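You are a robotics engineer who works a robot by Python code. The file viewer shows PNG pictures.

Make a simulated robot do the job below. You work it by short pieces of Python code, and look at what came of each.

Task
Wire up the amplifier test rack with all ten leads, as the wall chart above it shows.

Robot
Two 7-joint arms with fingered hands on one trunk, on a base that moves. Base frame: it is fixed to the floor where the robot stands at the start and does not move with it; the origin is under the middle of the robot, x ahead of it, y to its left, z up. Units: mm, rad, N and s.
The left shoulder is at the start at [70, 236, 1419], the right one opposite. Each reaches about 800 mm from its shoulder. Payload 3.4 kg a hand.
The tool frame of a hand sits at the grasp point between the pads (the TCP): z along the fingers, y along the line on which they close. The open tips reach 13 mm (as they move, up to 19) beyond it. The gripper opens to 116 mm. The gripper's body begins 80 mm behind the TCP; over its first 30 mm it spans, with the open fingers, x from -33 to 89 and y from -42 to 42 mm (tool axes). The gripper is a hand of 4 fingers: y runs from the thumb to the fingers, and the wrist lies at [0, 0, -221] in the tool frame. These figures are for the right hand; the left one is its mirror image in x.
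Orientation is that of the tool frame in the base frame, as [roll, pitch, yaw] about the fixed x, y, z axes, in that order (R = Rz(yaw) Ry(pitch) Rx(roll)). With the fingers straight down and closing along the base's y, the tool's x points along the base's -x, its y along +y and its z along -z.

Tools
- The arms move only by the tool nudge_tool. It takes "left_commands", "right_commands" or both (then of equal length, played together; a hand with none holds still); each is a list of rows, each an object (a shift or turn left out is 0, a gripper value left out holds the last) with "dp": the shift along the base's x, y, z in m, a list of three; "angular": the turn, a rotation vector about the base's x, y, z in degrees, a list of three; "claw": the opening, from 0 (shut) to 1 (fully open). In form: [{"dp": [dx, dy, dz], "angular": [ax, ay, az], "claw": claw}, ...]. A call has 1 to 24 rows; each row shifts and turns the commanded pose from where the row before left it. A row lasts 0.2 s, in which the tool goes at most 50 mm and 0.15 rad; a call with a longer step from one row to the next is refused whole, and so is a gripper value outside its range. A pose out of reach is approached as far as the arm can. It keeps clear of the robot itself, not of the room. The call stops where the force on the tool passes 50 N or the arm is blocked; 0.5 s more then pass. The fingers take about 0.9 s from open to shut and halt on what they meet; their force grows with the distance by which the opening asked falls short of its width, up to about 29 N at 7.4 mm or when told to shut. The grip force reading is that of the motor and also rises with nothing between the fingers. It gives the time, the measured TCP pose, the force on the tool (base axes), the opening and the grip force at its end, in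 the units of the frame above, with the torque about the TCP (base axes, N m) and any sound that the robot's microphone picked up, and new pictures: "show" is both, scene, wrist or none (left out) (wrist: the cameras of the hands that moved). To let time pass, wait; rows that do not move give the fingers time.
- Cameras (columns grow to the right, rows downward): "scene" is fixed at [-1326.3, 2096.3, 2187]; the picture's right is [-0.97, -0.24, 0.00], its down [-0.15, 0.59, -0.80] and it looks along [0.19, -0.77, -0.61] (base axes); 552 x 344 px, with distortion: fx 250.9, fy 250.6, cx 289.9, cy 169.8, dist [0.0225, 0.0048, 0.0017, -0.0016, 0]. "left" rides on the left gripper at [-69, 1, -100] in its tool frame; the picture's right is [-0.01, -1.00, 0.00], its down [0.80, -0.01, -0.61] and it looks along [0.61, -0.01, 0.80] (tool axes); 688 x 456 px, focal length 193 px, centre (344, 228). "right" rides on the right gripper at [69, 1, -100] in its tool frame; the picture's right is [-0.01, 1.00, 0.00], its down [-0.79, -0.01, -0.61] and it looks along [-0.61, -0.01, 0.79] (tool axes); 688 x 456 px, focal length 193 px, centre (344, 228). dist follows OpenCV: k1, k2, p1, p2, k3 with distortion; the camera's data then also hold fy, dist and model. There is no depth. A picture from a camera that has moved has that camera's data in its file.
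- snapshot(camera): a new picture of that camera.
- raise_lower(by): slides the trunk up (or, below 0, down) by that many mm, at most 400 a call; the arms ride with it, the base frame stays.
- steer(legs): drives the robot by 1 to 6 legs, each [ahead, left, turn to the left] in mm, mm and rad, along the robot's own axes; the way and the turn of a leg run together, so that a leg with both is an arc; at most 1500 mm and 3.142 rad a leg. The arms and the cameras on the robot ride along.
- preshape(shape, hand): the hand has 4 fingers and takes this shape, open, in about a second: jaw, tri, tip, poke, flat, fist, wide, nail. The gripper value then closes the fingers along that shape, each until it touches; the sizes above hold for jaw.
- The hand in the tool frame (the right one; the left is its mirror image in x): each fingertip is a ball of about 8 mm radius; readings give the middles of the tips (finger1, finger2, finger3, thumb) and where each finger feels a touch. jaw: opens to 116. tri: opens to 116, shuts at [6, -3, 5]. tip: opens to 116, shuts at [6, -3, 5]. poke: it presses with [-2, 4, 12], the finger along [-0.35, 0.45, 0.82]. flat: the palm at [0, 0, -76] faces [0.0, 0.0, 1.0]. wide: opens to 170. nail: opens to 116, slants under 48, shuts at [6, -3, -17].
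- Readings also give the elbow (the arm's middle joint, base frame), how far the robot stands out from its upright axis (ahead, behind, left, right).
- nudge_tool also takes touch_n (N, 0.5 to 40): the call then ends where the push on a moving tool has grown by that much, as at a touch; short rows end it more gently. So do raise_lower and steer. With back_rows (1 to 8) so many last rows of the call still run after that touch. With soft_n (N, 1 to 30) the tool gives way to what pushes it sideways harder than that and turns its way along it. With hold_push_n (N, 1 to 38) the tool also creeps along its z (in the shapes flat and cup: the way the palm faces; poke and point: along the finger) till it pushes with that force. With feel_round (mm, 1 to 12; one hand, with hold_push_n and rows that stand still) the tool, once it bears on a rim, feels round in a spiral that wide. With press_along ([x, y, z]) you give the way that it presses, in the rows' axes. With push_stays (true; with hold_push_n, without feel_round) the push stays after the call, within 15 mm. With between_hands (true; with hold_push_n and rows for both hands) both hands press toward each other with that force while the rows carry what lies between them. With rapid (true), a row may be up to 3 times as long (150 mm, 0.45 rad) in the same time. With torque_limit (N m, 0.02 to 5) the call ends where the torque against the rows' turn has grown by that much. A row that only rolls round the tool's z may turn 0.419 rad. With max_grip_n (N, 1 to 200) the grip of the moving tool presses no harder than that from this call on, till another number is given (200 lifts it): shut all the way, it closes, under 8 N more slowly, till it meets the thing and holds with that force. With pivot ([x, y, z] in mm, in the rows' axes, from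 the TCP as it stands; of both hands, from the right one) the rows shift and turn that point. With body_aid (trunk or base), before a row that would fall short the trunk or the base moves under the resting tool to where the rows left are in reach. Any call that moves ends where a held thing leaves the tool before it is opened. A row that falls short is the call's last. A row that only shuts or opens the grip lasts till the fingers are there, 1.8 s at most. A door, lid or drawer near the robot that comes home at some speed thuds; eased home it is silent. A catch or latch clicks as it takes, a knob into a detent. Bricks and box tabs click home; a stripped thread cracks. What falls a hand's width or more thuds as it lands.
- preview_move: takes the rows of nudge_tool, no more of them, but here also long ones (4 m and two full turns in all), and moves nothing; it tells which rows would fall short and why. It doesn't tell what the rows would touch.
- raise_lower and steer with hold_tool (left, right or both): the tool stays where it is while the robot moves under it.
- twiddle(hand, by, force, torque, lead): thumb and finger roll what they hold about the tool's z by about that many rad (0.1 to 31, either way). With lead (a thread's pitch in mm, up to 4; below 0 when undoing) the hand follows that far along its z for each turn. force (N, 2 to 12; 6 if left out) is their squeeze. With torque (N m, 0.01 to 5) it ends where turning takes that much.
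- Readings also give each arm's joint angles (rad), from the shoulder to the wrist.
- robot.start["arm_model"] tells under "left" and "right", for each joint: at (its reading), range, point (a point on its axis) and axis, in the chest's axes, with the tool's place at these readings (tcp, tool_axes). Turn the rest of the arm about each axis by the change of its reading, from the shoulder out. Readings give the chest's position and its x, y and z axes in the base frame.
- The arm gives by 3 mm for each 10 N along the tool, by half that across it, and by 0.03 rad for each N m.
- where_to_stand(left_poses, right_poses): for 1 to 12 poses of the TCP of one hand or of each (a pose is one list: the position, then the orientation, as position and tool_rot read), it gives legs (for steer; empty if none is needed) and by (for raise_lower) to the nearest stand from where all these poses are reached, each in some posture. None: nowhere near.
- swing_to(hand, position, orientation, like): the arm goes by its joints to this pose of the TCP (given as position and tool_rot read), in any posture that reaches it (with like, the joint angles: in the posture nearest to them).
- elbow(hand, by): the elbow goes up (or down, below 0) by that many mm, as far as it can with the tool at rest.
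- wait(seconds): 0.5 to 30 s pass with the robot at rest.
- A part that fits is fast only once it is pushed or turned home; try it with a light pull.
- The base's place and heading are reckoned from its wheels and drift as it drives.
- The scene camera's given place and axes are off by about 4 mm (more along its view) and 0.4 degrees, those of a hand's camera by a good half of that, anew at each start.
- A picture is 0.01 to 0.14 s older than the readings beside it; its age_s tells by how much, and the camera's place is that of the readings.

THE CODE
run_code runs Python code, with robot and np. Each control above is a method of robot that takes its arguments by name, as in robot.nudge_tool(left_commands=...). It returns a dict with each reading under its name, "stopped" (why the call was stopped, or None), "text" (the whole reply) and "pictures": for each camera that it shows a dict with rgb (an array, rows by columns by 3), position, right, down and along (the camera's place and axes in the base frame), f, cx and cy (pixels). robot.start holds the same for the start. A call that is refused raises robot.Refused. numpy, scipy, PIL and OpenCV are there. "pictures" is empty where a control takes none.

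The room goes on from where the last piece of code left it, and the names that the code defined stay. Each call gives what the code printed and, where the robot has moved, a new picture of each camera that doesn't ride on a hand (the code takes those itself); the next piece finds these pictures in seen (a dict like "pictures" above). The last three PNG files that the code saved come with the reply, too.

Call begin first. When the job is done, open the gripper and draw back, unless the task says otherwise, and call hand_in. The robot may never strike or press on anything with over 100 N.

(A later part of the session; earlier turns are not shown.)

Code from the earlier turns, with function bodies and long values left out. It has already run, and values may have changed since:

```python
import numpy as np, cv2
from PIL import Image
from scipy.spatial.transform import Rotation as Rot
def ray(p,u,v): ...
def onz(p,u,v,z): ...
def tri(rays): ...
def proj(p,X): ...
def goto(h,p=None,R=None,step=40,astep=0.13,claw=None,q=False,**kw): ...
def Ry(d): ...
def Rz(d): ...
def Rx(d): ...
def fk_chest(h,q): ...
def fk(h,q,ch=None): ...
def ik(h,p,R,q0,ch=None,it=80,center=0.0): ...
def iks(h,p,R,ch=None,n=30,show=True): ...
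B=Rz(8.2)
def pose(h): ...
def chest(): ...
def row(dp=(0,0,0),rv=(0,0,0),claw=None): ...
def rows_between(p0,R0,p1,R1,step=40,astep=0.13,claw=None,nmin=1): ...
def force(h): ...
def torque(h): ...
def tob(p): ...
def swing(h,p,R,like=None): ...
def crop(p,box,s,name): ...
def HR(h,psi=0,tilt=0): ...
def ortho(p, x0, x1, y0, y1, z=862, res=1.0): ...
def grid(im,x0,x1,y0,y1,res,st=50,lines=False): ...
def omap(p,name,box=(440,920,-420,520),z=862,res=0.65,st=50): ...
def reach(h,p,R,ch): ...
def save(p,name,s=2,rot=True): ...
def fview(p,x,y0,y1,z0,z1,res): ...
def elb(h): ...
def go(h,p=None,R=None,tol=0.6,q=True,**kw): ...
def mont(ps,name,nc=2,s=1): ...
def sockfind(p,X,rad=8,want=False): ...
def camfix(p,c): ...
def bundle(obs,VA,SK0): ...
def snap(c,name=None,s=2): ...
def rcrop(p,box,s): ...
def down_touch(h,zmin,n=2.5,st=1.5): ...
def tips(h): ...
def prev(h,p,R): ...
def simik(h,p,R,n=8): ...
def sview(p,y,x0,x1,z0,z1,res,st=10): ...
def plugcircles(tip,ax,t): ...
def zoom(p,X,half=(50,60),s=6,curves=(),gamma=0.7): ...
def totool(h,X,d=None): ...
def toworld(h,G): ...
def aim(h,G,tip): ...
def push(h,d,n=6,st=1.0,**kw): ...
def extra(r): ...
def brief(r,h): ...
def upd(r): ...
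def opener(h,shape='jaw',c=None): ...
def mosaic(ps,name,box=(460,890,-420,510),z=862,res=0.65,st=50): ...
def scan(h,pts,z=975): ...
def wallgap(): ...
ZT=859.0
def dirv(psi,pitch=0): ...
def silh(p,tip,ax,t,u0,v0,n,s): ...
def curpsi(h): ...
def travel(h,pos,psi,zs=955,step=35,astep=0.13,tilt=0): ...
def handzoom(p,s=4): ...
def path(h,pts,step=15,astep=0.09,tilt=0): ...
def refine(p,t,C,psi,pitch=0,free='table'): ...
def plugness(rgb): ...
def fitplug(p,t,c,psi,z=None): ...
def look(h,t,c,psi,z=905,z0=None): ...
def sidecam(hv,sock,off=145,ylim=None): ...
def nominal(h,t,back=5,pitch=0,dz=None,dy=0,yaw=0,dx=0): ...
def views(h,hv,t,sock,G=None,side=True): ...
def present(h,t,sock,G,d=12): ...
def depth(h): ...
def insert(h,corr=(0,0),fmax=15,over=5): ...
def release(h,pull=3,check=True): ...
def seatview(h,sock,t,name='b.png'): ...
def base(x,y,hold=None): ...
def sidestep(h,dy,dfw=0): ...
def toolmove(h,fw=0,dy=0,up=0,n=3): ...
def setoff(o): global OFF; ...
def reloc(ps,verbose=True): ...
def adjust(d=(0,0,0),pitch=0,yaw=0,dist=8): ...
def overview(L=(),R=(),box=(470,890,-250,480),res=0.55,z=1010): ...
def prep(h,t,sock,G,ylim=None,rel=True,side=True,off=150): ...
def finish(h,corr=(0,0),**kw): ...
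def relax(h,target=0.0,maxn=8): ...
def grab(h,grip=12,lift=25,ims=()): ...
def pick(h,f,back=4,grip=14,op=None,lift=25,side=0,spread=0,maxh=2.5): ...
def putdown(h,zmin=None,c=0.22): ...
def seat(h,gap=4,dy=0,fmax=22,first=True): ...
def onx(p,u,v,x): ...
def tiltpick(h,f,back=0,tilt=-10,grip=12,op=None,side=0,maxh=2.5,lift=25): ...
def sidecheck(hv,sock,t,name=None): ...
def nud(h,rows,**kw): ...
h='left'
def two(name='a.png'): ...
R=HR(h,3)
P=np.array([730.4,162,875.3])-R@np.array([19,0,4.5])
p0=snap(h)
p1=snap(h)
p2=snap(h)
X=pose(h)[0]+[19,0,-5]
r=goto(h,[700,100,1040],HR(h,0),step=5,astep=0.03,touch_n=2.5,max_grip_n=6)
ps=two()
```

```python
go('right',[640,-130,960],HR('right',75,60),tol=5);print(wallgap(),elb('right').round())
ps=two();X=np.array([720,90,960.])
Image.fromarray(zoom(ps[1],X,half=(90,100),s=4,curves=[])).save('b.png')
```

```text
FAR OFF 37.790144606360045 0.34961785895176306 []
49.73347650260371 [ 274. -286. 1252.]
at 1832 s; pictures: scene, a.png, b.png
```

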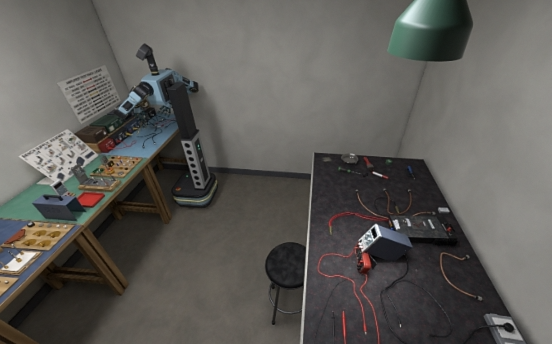

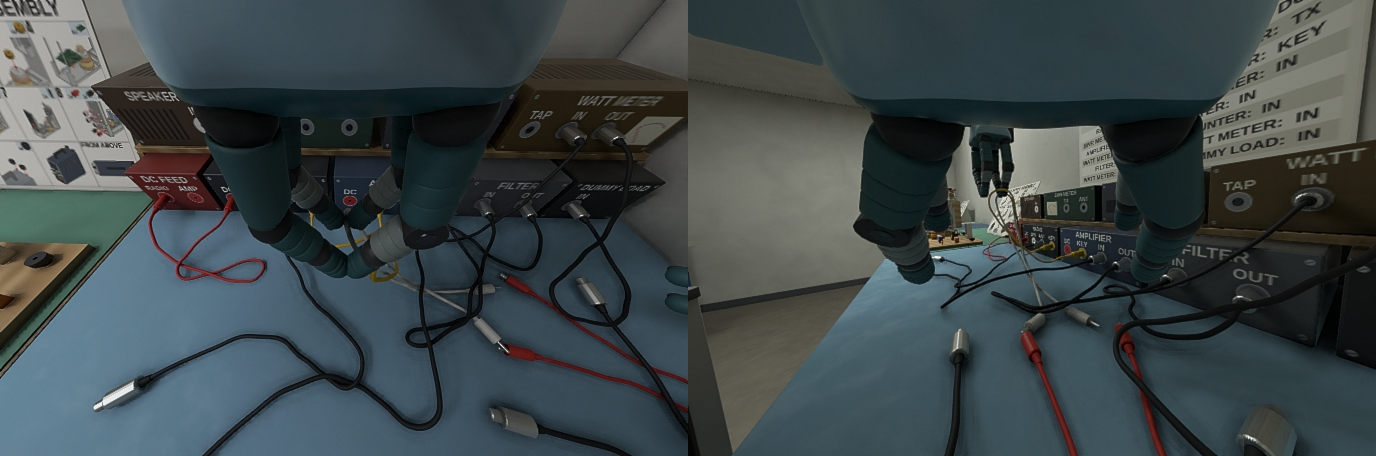

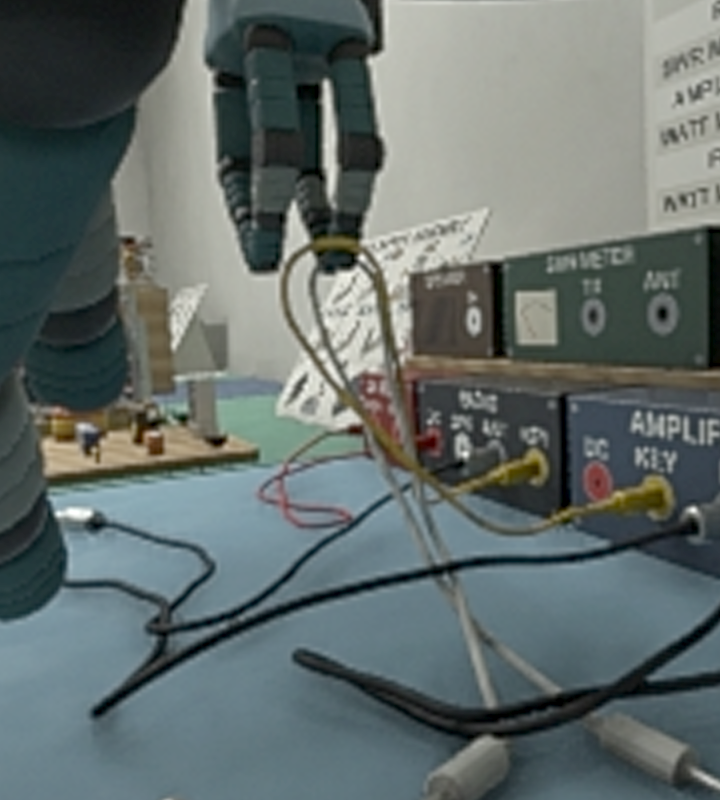

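```python
go('right',[630,-170,1000],HR('right',50,40),tol=5)
print(prev(h,[690,90,1195],HR(h,0)))
r=goto(h,[690,85,1120],HR(h,0),step=5,astep=0.03,touch_n=2.5);ps=two()
Image.fromarray(zoom(ps[1],np.array([715,40,960.]),half=(90,100),s=4,curves=[])).save('b.png')
```

```text
every row is in reach
True
left t 1839.2  p [ 688.4   86.3 1121.1] z [-0.01  0.   -1.  ] y [-0. -1. -0.] F [ 0.4  0.4 -0.1] w 0.0 g 6.3
at 1840 s; pictures: scene, a.png, b.png
```

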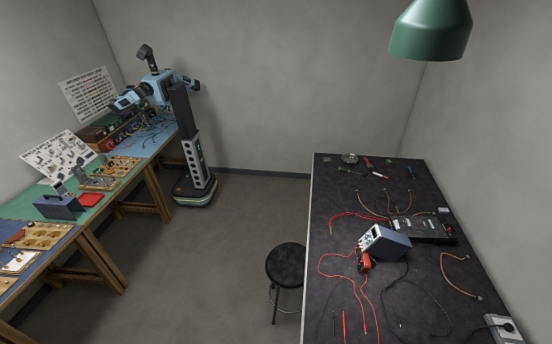

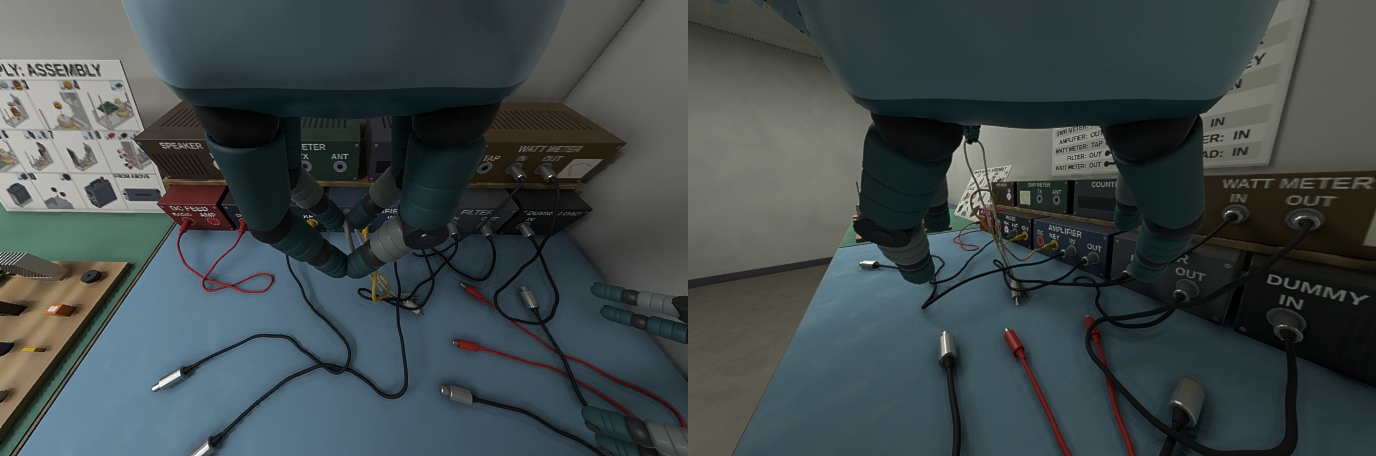

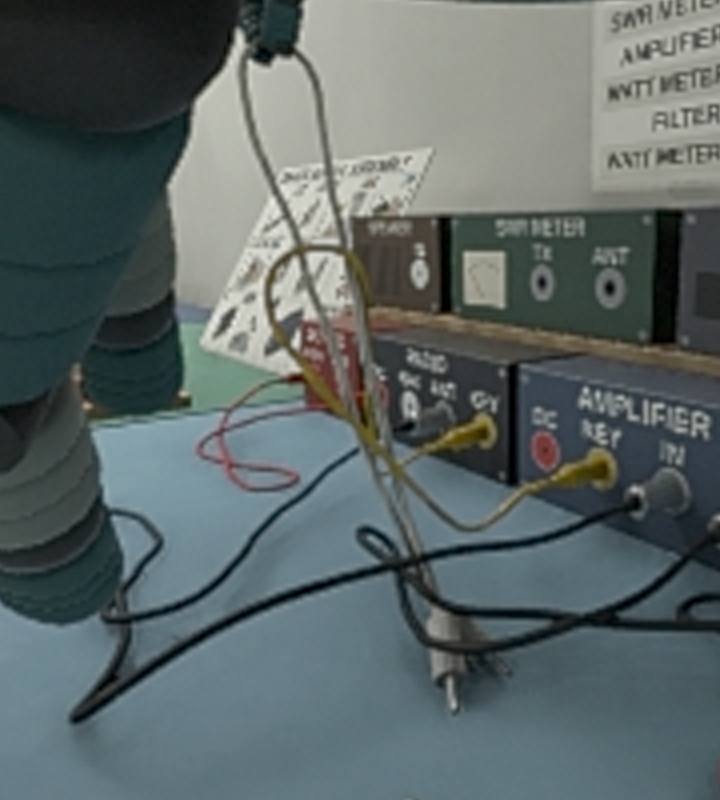

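```python
r=goto(h,[690,75,1200],HR(h,0),step=4,astep=0.03,touch_n=2.5);ps=two()
Image.fromarray(zoom(ps[1],np.array([715,40,960.]),half=(90,100),s=4,curves=[])).save('b.png')
```

```text
left t 1846.0  p [ 690.7   75.8 1199.8] z [-0.  0. -1.] y [-0. -1. -0.] F [0.5 0.8 0.5] w 0.0 g 6.1
at 1846 s; pictures: scene, a.png, b.png
```

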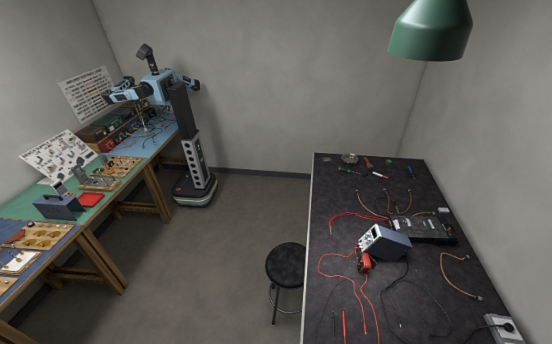

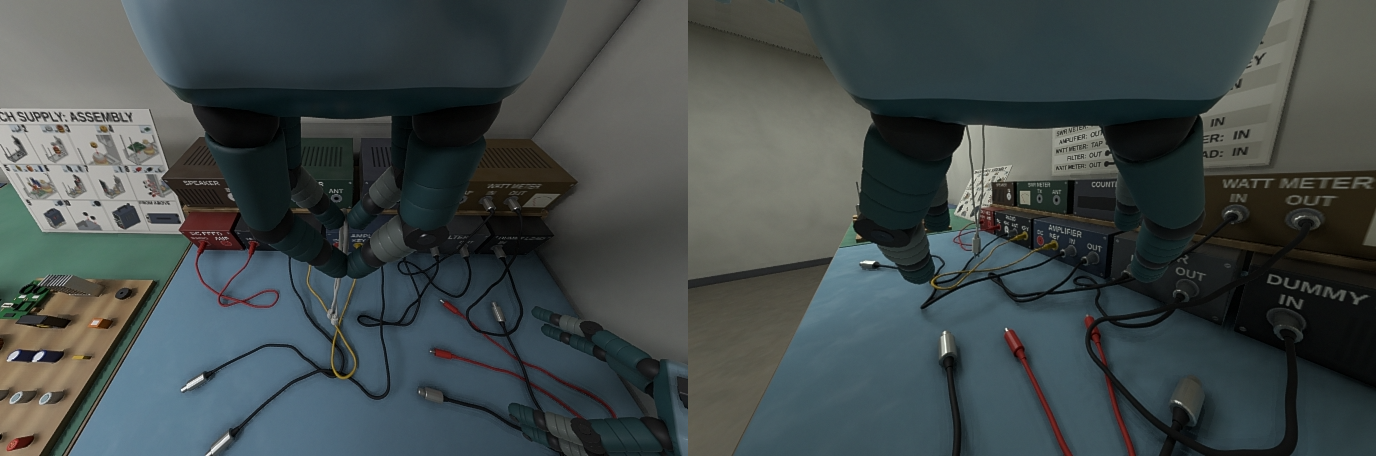

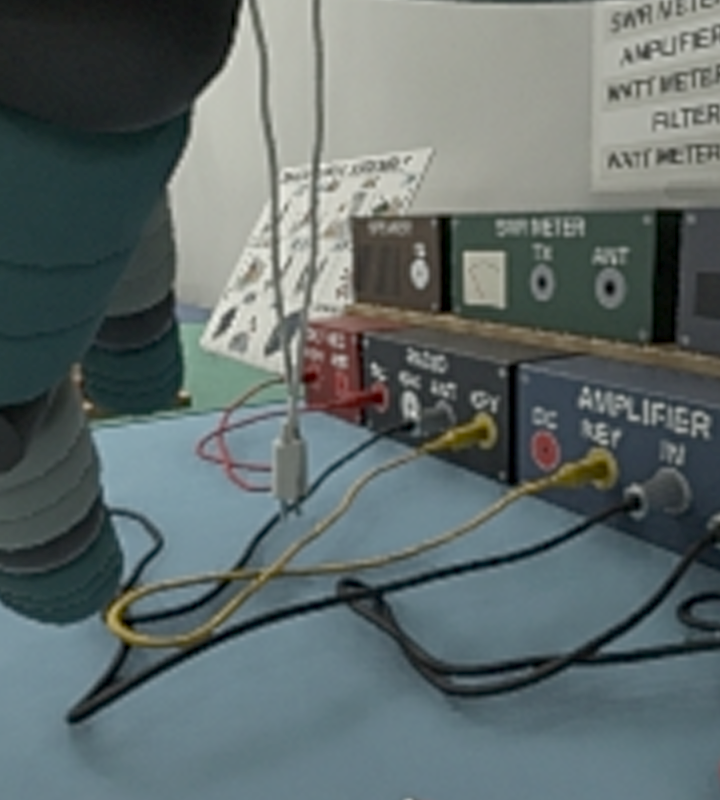

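```python
go('right',[680,-200,1010],HR('right',0,0),tol=5)
print(prev(h,[660,460,1200],HR(h,0)))
r=goto(h,[660,460,1200],HR(h,0),step=14);upd(robot.wait(seconds=2))
p=snap(h)
r=path(h,[(660,462,1168,0),(660,420,1148,0),(660,300,1035,0),(660,165,895,0)],step=9)
p2=snap(h)
mont([cv2.resize(np.ascontiguousarray(p['rgb'][::-1,::-1]),(688,456)) for p in (p,p2)],'a.png',2)
```

```text
every row is in reach
True
left t 1859.8  p [ 660.7  459.7 1198.9] z [-0. -0. -1.] y [-0. -1.  0.] F [-0.4  0.5  0. ] w 0.0 g 5.7
left t 1874.4  p [659.6 162.  896. ] z [-0.  0. -1.] y [-0. -1. -0.] F [ 0.7 -0.8 -1.6] w 0.0 g 5.9
at 1875 s; pictures: scene, a.png
```

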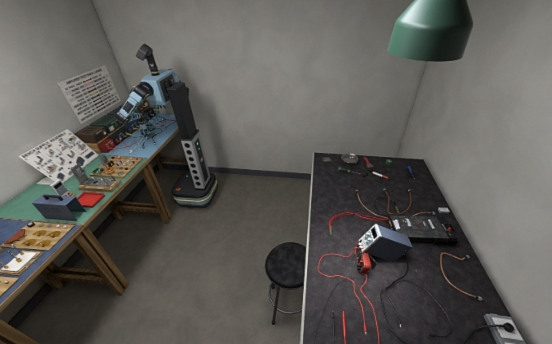

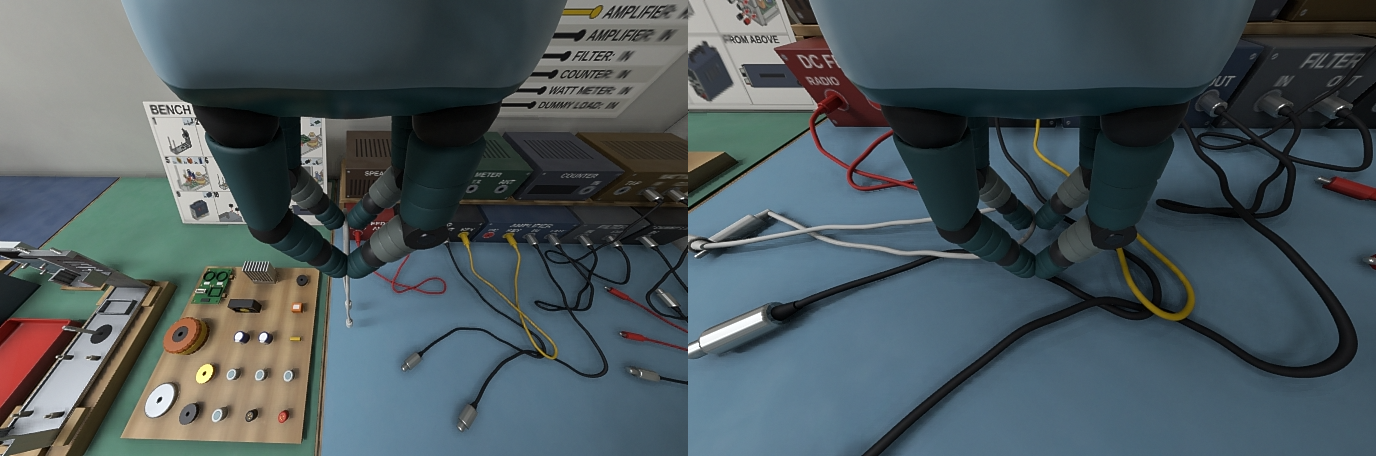

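```python
nud(h,[row([0,-2,-5])]*2);nud(h,[row(claw=0.1),row(claw=0.2),row()]);nud(h,[row([0,0,10])]*5)
base(345,160,hold='both')
nud(h,[row(claw=1.0)]);travel(h,[700,390,960],0,zs=960)
p=snap(h);omap(p,'a.png',(560,780,250,520),ZT+5,0.25)
```

```text
base [347.2 162.8   0. ] None L [659. 156. 935.] R [ 681. -202. 1010.]
at 1886 s; pictures: scene, a.png
```

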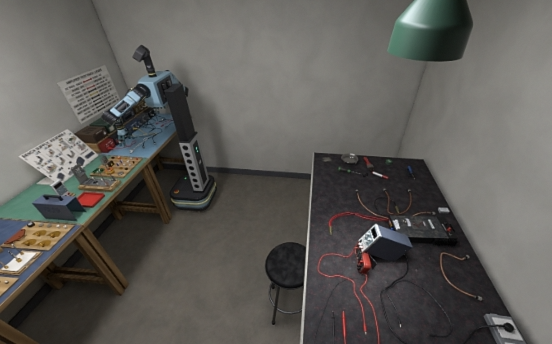

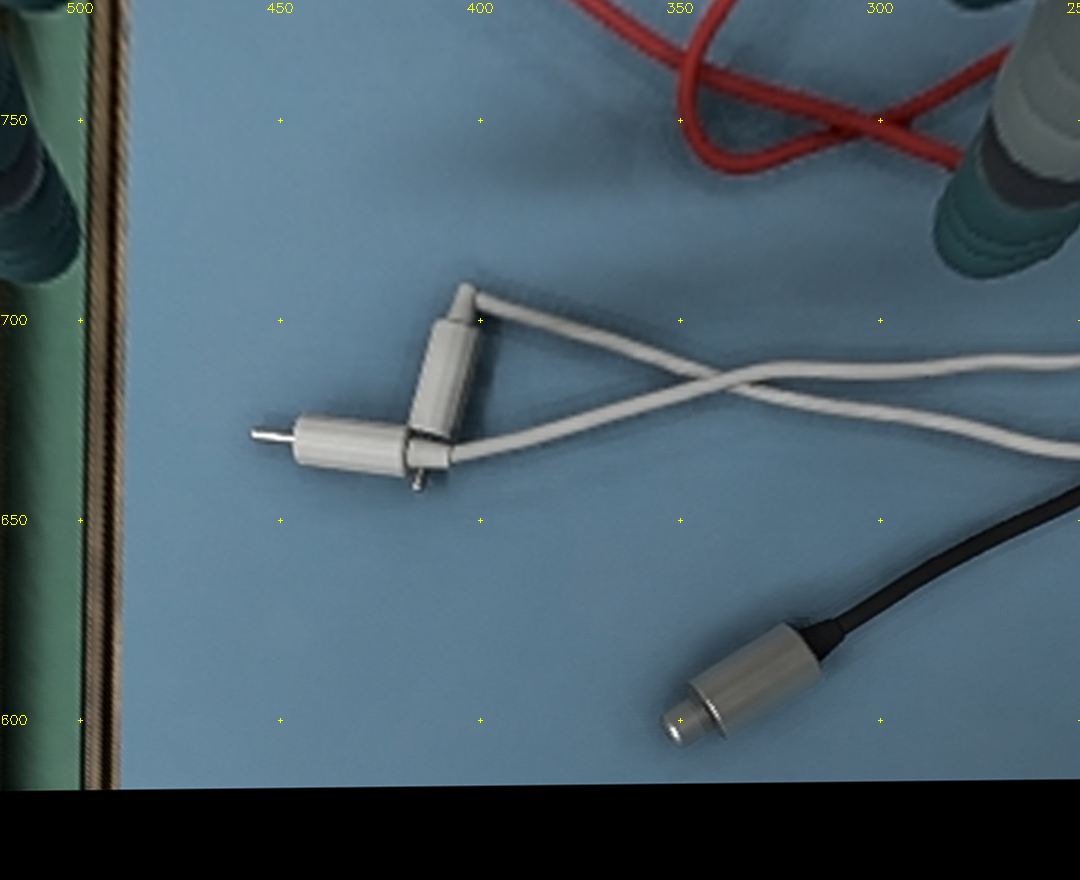

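```python
upd(robot.preshape(shape='nail',hand=h))
f=look(h,'jack',(669,432),86)
Image.fromarray(np.hstack([f['im'],cv2.resize(np.ascontiguousarray(f['p']['rgb'][::-1,::-1]),(664,440))])).save('a.png')
```

```text
coarse [670.8  431.29 865.  ] 81.5
plug [670.15 429.63 865.  ] 79.6 score 0.55
at 1891 s; pictures: scene, a.png
```

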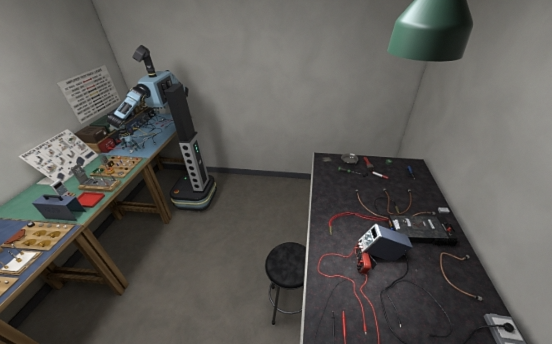

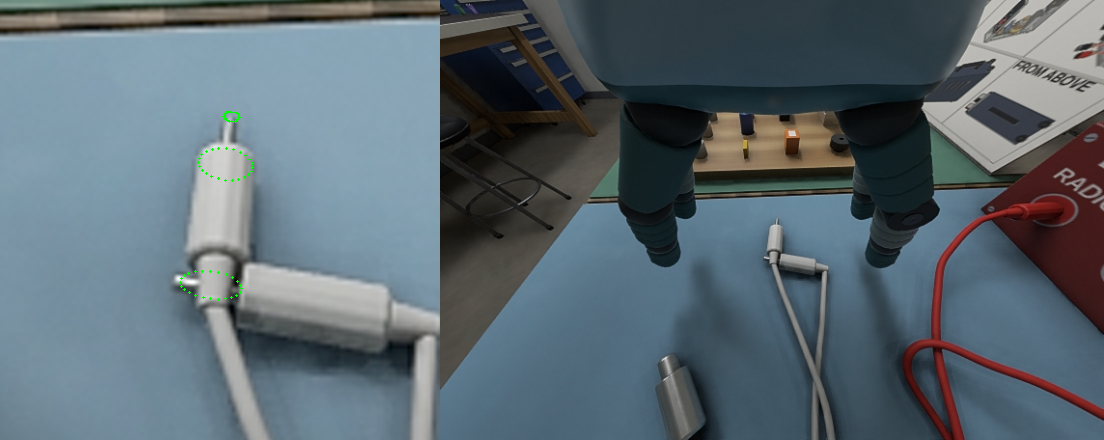

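```python
f['c']=np.array([669.6,432,865.]);f['psi']=83
ok=pick('left',f,back=2.5,grip=9);print(ok)
```

```text
first touch z 852.5 now 851.4 mat 851.2 [None, [18.8, 15.9, -7.4], None, [-18.7, -15.4, -8.2]]
left t 1901.6  p [667.1 410.8 874.9] z [-0.01 -0.   -1.  ] y [ 0.99 -0.13 -0.01] F [ 0.2 -0.  -0.7] w 2.4 g 8.9
   tips [[-19.3, 10.1, -17.5], [19.7, 11.0, -17.4], [19.1, -12.6, -17.6], [-18.5, -6.4, -17.0]] touch [None, [19.4, 5.2, -17.8], [18.1, -6.5, -17.1], None]
True
at 1902 s; pictures: scene, a.png
```

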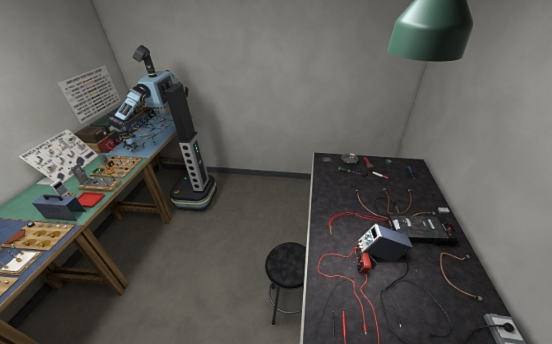

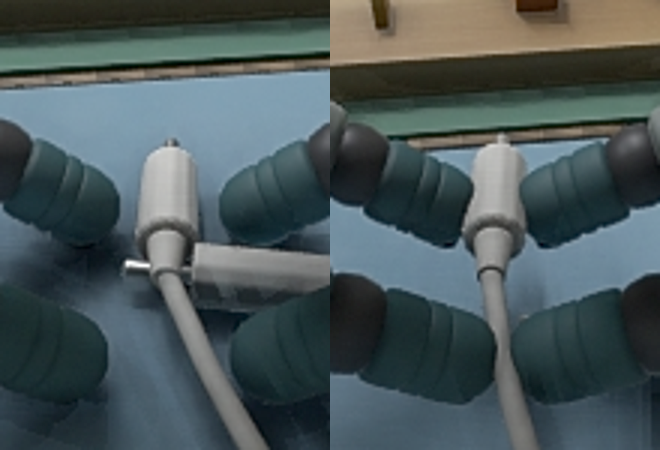

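```python
path('left',[(680,385,905,65),(720,310,915,10),(785,255,902,0)],step=18);tips('left')
prep('left','jack','radio_spk',nominal('left','jack',back=3,dz=-16.5,pitch=-5),rel=True);tips('left')
```

```text
left t 1906.3  p [784.1 255.4 901.2] z [ 0. -0. -1.] y [ 0. -1.  0.] F [-0.8 -0.1 -0.8] w 2.4 g 8.3
   tips [[-19.5, 9.0, -16.6], [19.7, 11.0, -17.4], [19.1, -12.6, -17.6], [-18.5, -6.4, -17.0]] touch [None, [19.3, 5.5, -17.7], [17.9, -5.9, -17.4], None]
right t 1913.7  p [792.1 104.8 927.8] z [ 0.09  0.64 -0.77] y [-0.99  0.14  0.  ] F [0.2 0.7 0.2] w 114.7 g 0.0
   q [0.283, 0.412, -0.67, 1.386, 1.147, -1.019, -2.726] elbow [ 509. -170. 1179.]
reloc 5 ['radio_spk', 'amp_dc', 'amp_dc', 'counter', 'swr_ant'] off [-1.8 -4.6 -5.1] rms px 1.11
left t 1916.5  p [816.2 254.7 876.9] z [ 0.09 -0.   -1.  ] y [-0. -1.  0.] F [ 0.3 -0.7  1. ] w 2.4 g 8.9
tip-socket [-12.4  -0.5  -1.1] axis [ 1. -0.  0.]
   tips [[-19.5, 9.0, -16.6], [19.7, 11.0, -17.4], [19.1, -12.6, -17.6], [-18.5, -6.4, -17.0]] touch [None, [18.8, 4.5, -17.8], [17.6, -5.2, -17.4], None]
at 1916 s; pictures: scene, a.png
```

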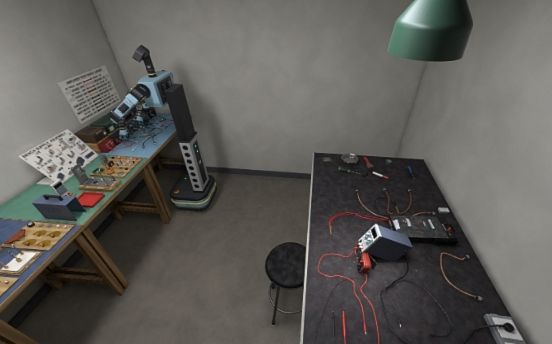

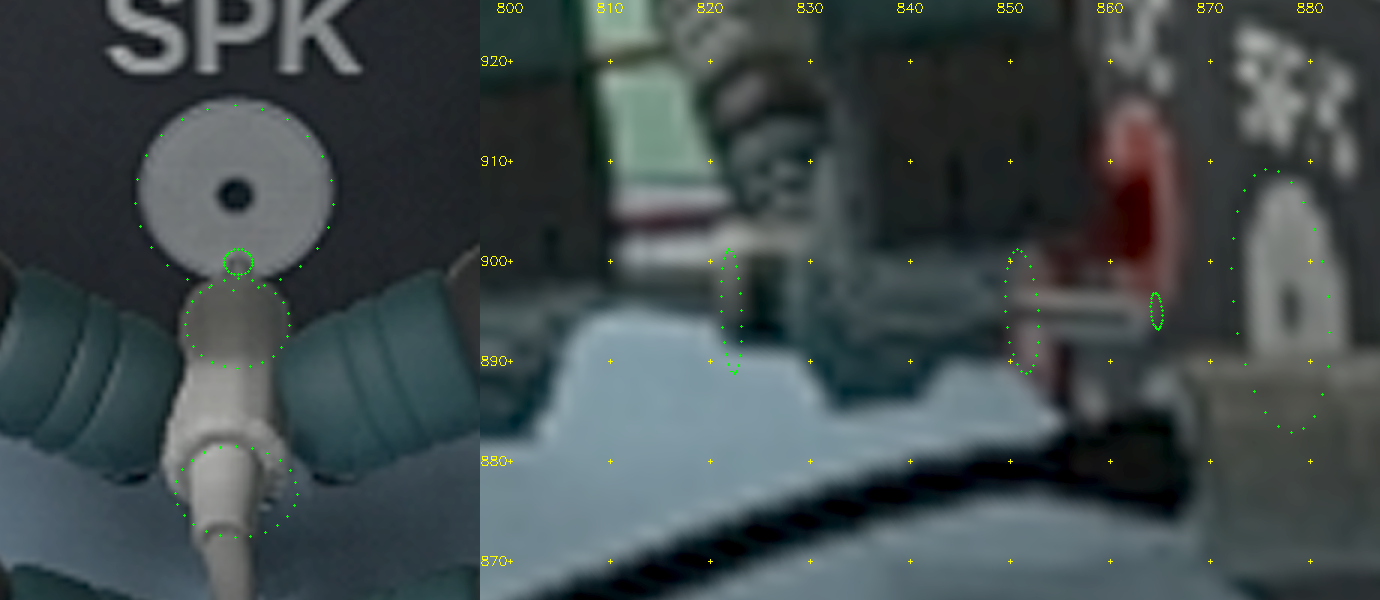

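```python
adjust((-2.3,0,0.8),pitch=-4.5,yaw=-2,dist=6)
views('left','right','jack','radio_spk');tips('left')
```

```text
left t 1918.1  p [826.8 252.6 874. ] z [ 0.16  0.   -0.99] y [ 0.03 -1.    0.  ] F [-0.2 -0.4 -0.1] w 2.3 g 9.1
tip-socket [-5.7 -1.   0.3] axis [ 1. -0. -0.]
   tips [[-19.5, 9.0, -16.6], [19.7, 11.0, -17.4], [19.1, -12.6, -17.6], [-18.5, -6.4, -17.0]] touch [None, [18.3, 5.4, -18.2], [18.7, -6.2, -18.4], None]
at 1918 s; pictures: scene, a.png
```

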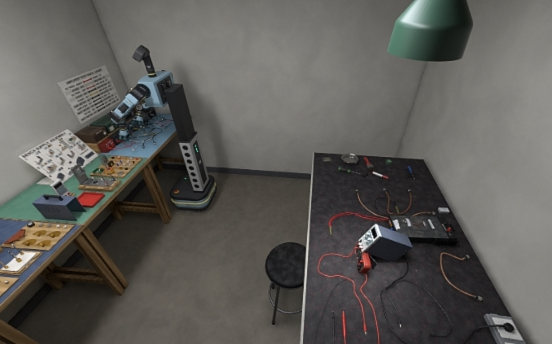

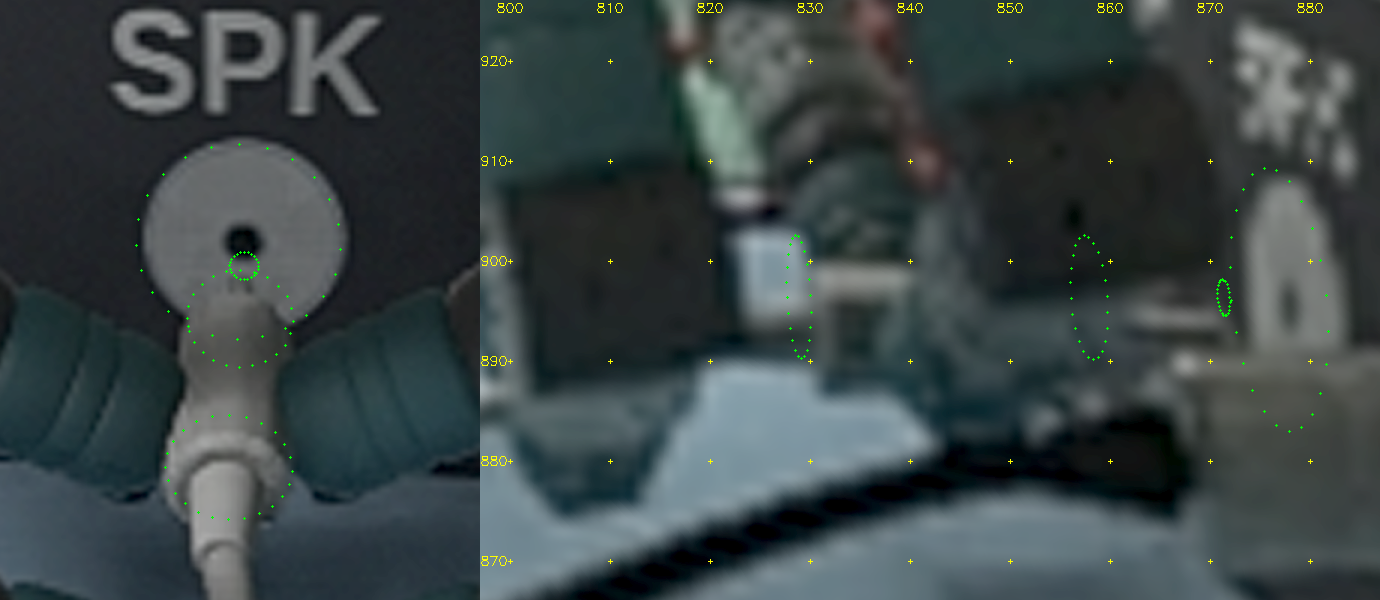

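```python
r=nud('left',[row([1,0.1,0.95])]*2+[row()]*3)
views('left','right','jack','radio_spk')
```

```text
tip-socket [-3.   0.1  2.3] axis [ 1. -0. -0.]
at 1919 s; pictures: scene, a.png
```

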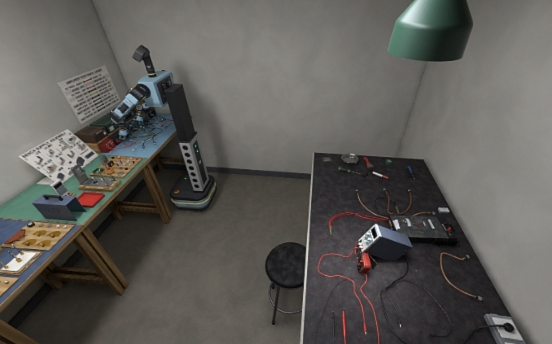

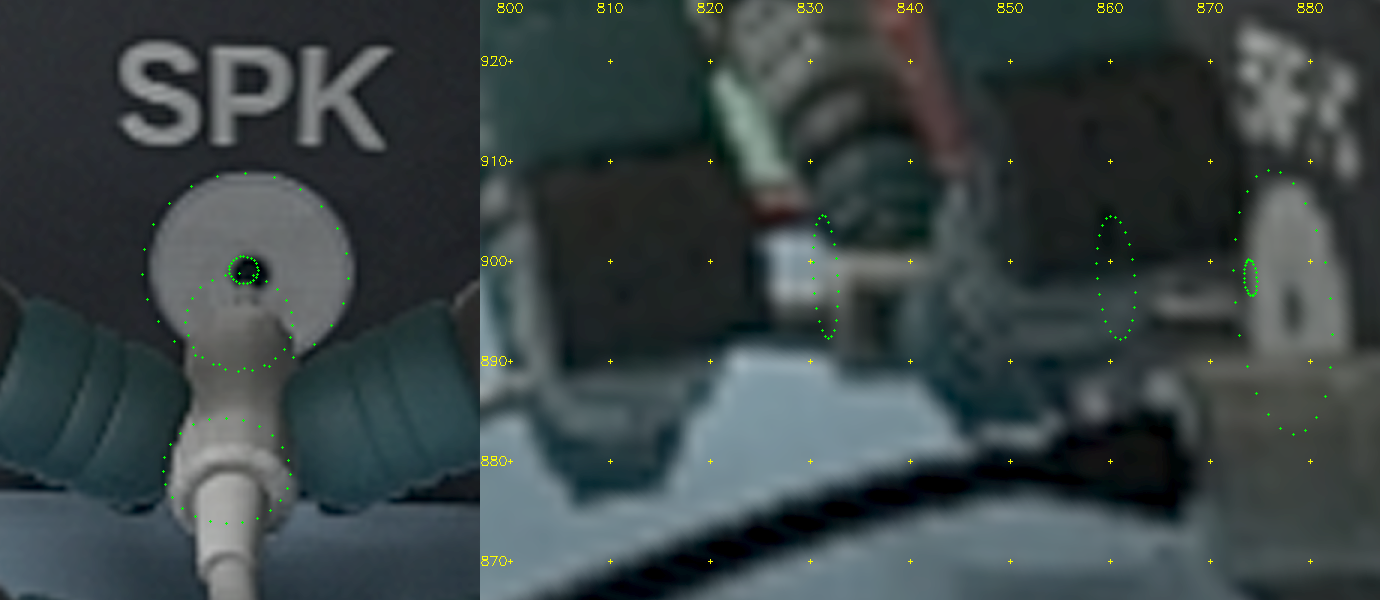

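```python
nud('left',[row(claw=0.0)],max_grip_n=12)
finish('left',(-0.1,0.3),fmax=16)
```

```text
d [-3.1  0.1  2.2] F [ 0.9  0.8 -0.5]
  d [-1.5 -0.5  2.5] F [ 0.9 -0.2 -0.2] g 11.9 
  d [ 1.6 -0.7  1. ] F [ 0.9  0.7 -1. ] g 11.6 
  d [ 3.3 -1.3  1.2] F [ 0.1  0.4 -0.9] g 12.5 
  d [ 4.4 -0.1  0.9] F [-1.8  0.3 -0.1] g 11.8 
  d [ 5.9 -0.1 -0.1] F [-3.8 -0.6  0. ] g 12.1 
  d [ 9.  -0.6  1.3] F [-2.8 -0.6 -0.2] g 11.9 
  d [10.  -0.3  2.3] F [-4.6  0.4 -0.3] g 11.4 
  d [10.5 -1.5  1.9] F [-7.6 -0.   0.4] g 11.8 
  d [12.9  0.4  1.8] F [-9.4 -1.1 -0.6] g 12.3 
  d [12.  -0.1  2.1] F [-12.3   0.6   0.4] g 12.2 
   >>> heard snap at 1932.4
  d [15.7 -0.4  1. ] F [-11.1  -0.    1.3] g 12.2 
  d [15.9 -0.2  1.1] F [-10.8   0.5   0.2]
SNAP
   pull 3.1
   pull moved -0.3
at 1942 s; pictures: scene, b.png
```

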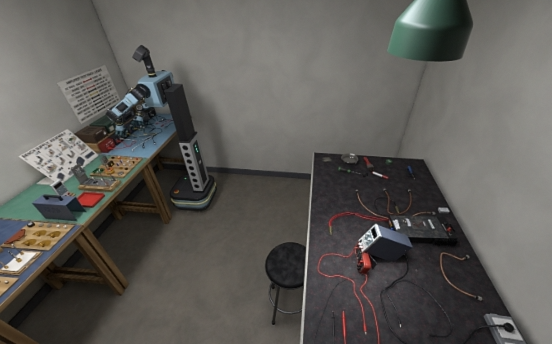

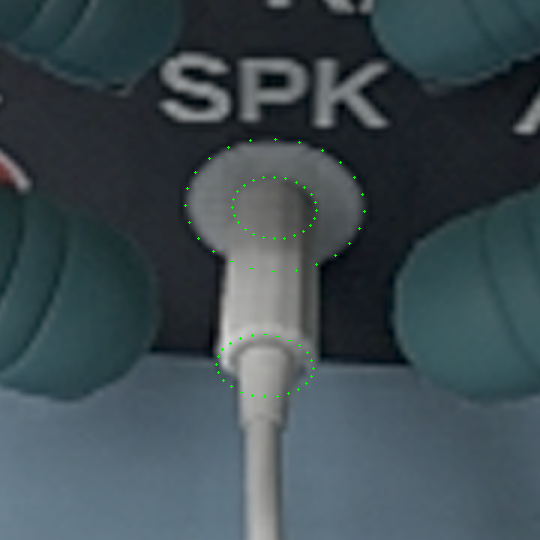

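```python
sidecheck('right','radio_spk','jack','b.png')
goto('left',[770,330,1000],HR('left',0),step=25)
goto('right',[750,60,1000],HR('right',50,20))
travel('right',[680,-90,970],75,zs=970)
base(300,150,hold='both')
upd(robot.preshape(shape='nail',hand='right'))
f=look('right','dc',(652,-108),80);print(wallgap(),elb('right').round())
Image.fromarray(np.hstack([f['im'],cv2.resize(np.ascontiguousarray(f['p']['rgb'][::-1,::-1]),(664,440))])).save('a.png')
```

```text
left t 1943.8  p [ 768.1  331.5 1000. ] z [ 0.   -0.01 -1.  ] y [ 0.   -1.    0.01] F [-0.  -0.1  0.8] w 19.3 g 0.0
right t 1945.5  p [ 751.1   60.3 1001.4] z [ 0.23  0.26 -0.94] y [-0.76  0.65 -0.01] F [-1.   0.8  0.4] w 114.7 g 0.1
base [299.7 148.7   0. ] None L [770. 331. 999.] R [ 679.  -91. 1001.]
   elbow guard 32 -> 53
  coarse [ 656.06 -103.94  865.1 ] 81.5
plug [ 654.27 -111.76  865.1 ] 82.4 score 0.57
75.7106204469369 [ 390. -262. 1207.]
at 1953 s; pictures: scene, b.png, a.png
```

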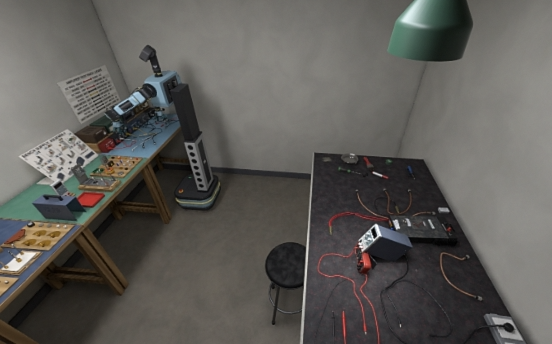

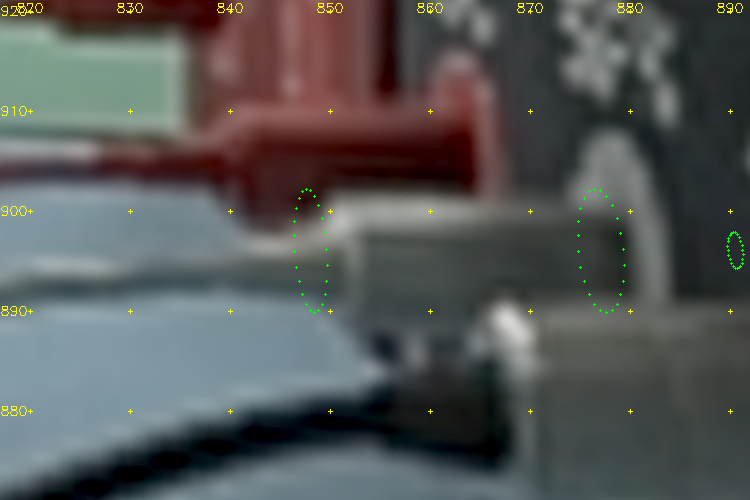

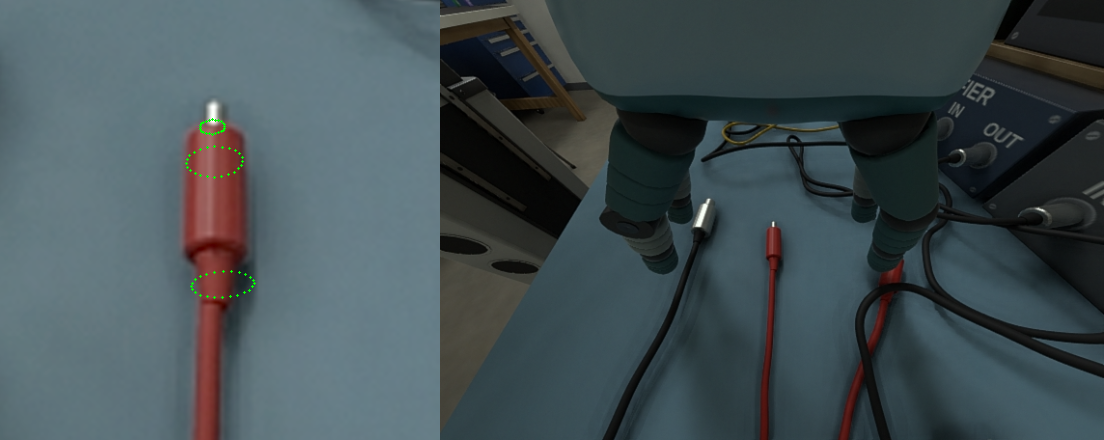

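```python
f['c']=np.array([654.6,-105,865.1]);f['psi']=80
ok=pick('right',f,back=1,grip=9);print(ok,wallgap())
print(prev('right',[541,125,875],HR('right',70)))
print(robot.where_to_stand(left_poses=[list(B@np.array([541,125,851.]))+list(Rot.from_matrix(B@HR('left',70)).as_euler('xyz'))])['text'][:400])
```

```text
first touch z 852.9 now 852.5 mat 851.2 [None, [-19.2, 15.9, -8.0], [-19.0, -16.5, -8.9], [17.6, -15.4, -9.2]]
right t 1964.4  p [ 649.3 -126.3  874.5] z [-0.01 -0.   -1.  ] y [-0.98  0.18  0.01] F [ 0.2  0.3 -0.2] w 2.0 g 9.2
   tips [[19.2, 7.2, -18.1], [-19.4, 11.3, -18.1], [-18.9, -12.0, -17.5], [18.2, -6.8, -18.0]] touch [None, [-17.8, 5.4, -17.2], [-18.4, -7.5, -18.1], None]
True 85.65356887345473
every row is in reach
True
legs: []
by: 0.0
at 1964 s; pictures: scene, a.png
```

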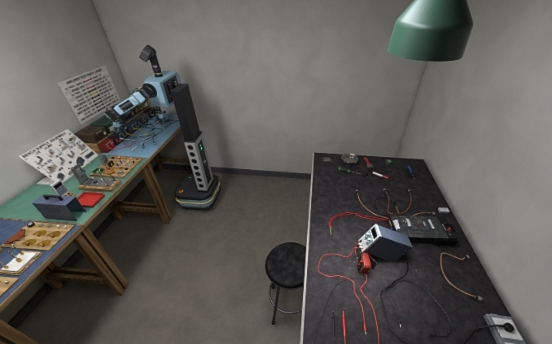

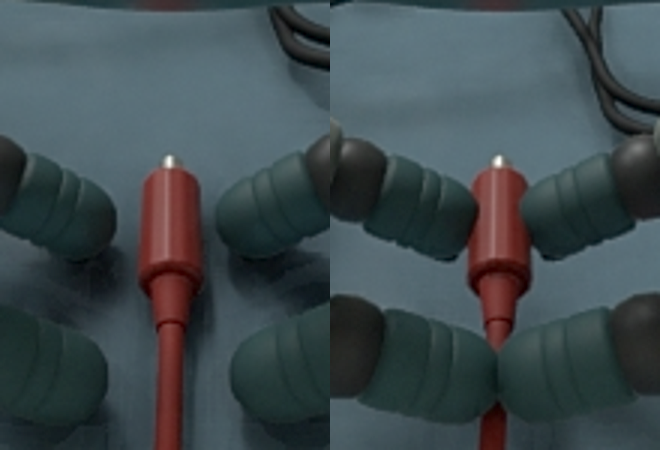

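```python
path('right',[(645,-60,915,85),(570,90,915,90),(545,130,878,88)],step=14);tips('right')
putdown('right',zmin=853,c=0.2)
travel('right',[660,-120,1000],0,zs=1000)
M=overview(R=[(660,-120),(760,-170)],L=[(650,200),(780,330)],box=(470,890,-420,500),res=0.65)
```

```text
right t 1971.7  p [544.7 132.1 879.1] z [ 0.  0. -1.] y [-1.    0.03 -0.  ] F [-0.2 -0.3 -0.1] w 1.6 g 9.0
   tips [[19.2, 7.2, -18.1], [-19.4, 11.3, -18.1], [-18.9, -12.0, -17.5], [18.2, -6.8, -18.0]] touch [None, [-18.3, 6.7, -16.1], [-18.7, -6.4, -17.5], None]
   put down at [545.9 131.1 853.6]
at 1991 s; pictures: scene, a.png
```

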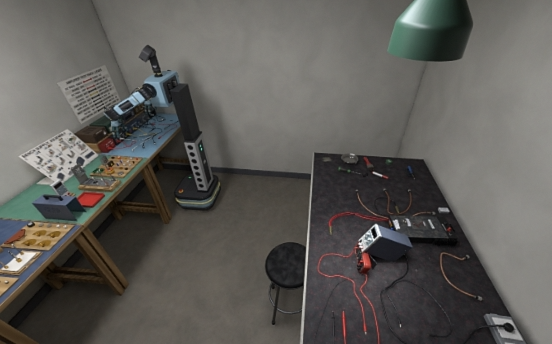

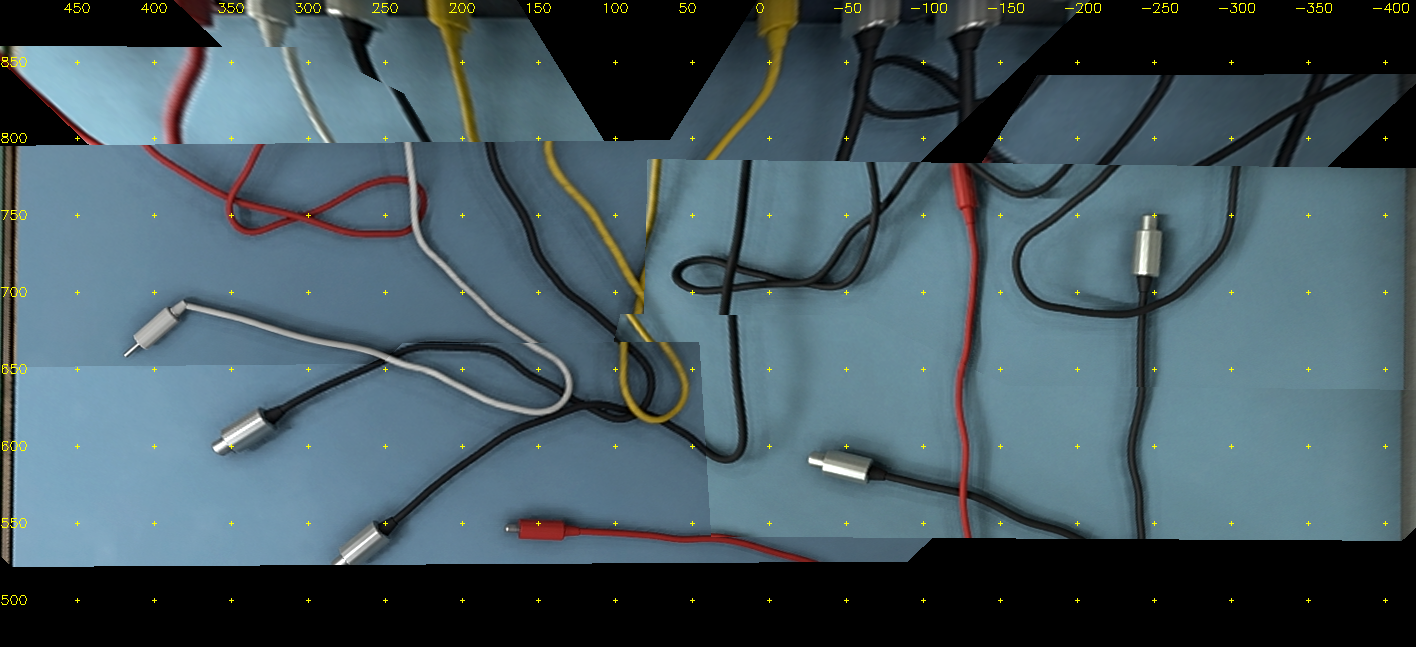

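```python
travel('left',[700,330,1010],0,zs=1000)
base(345,150,hold='both')
f=look('right','dc',(768,-126),8);print(wallgap(),elb('right').round())
Image.fromarray(np.hstack([f['im'],cv2.resize(np.ascontiguousarray(f['p']['rgb'][::-1,::-1]),(664,440))])).save('a.png')
omap(f['p'],'b.png',(690,850,-220,-40),ZT+5,0.2)
```

```text
base [342.9 150.9   0. ] None L [ 698.  330. 1010.] R [ 760. -170. 1009.]
  coarse [ 766.82 -128.29  865.1 ] 9.7
plug [ 765.77 -129.48  865.1 ] 11.6 score 0.56
196.45127220374445 [ 452. -158. 1157.]
at 1996 s; pictures: scene, a.png, b.png
```

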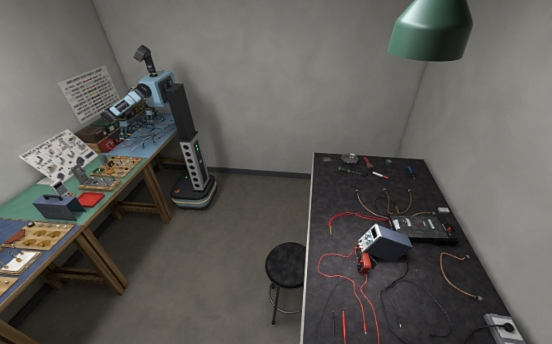

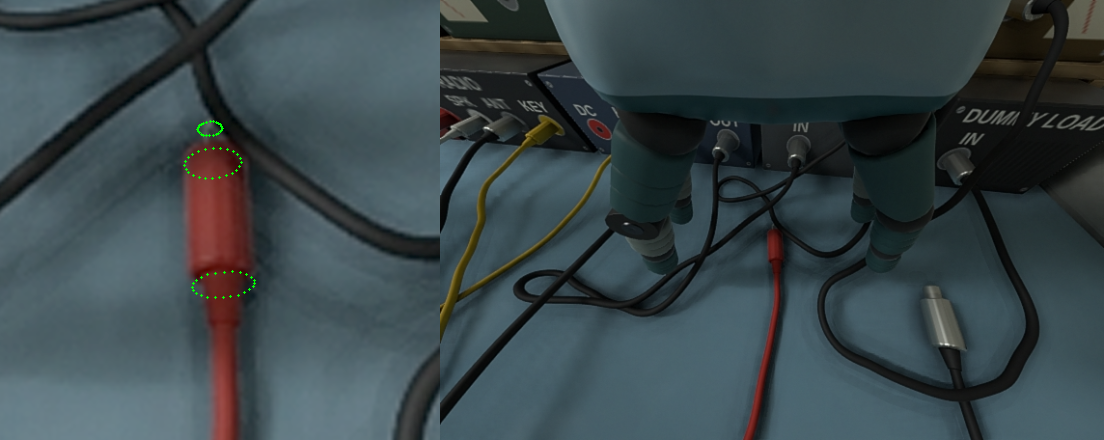

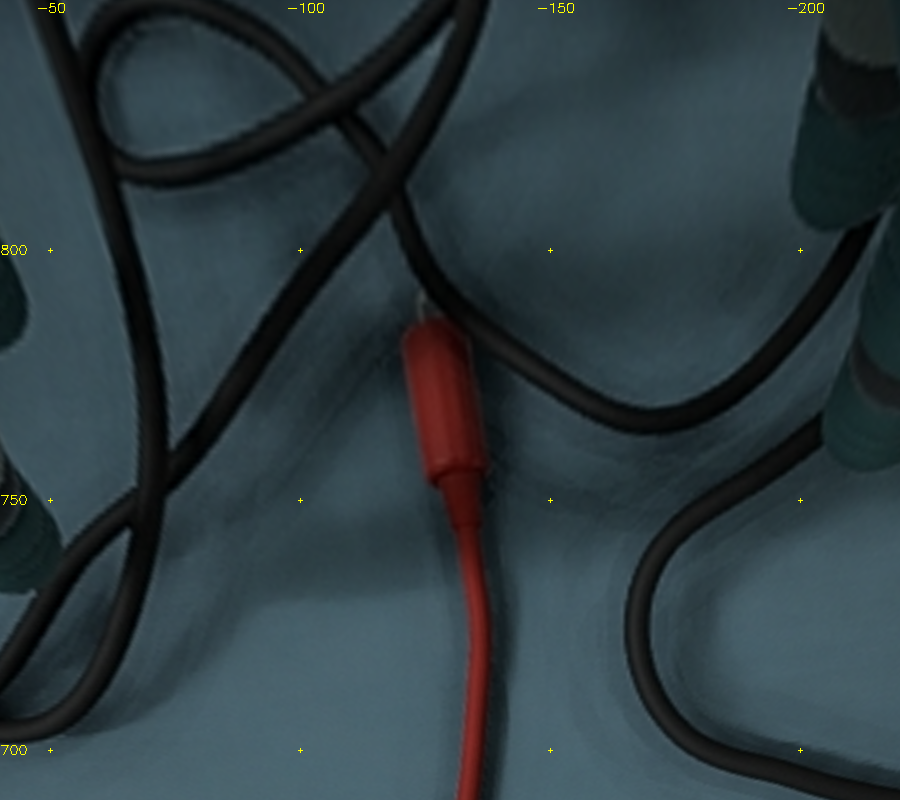

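```python
f['c']=np.array([768,-128.7,865.1]);f['psi']=10
ok=pick('right',f,back=4,grip=9,spread=0.1);print(ok,wallgap())
```

```text
first touch z 855.6 now 854.7 mat 851.2 None
NOT ON THE MAT
False 197.65009008042907
at 2011 s; pictures: scene, a.png
```

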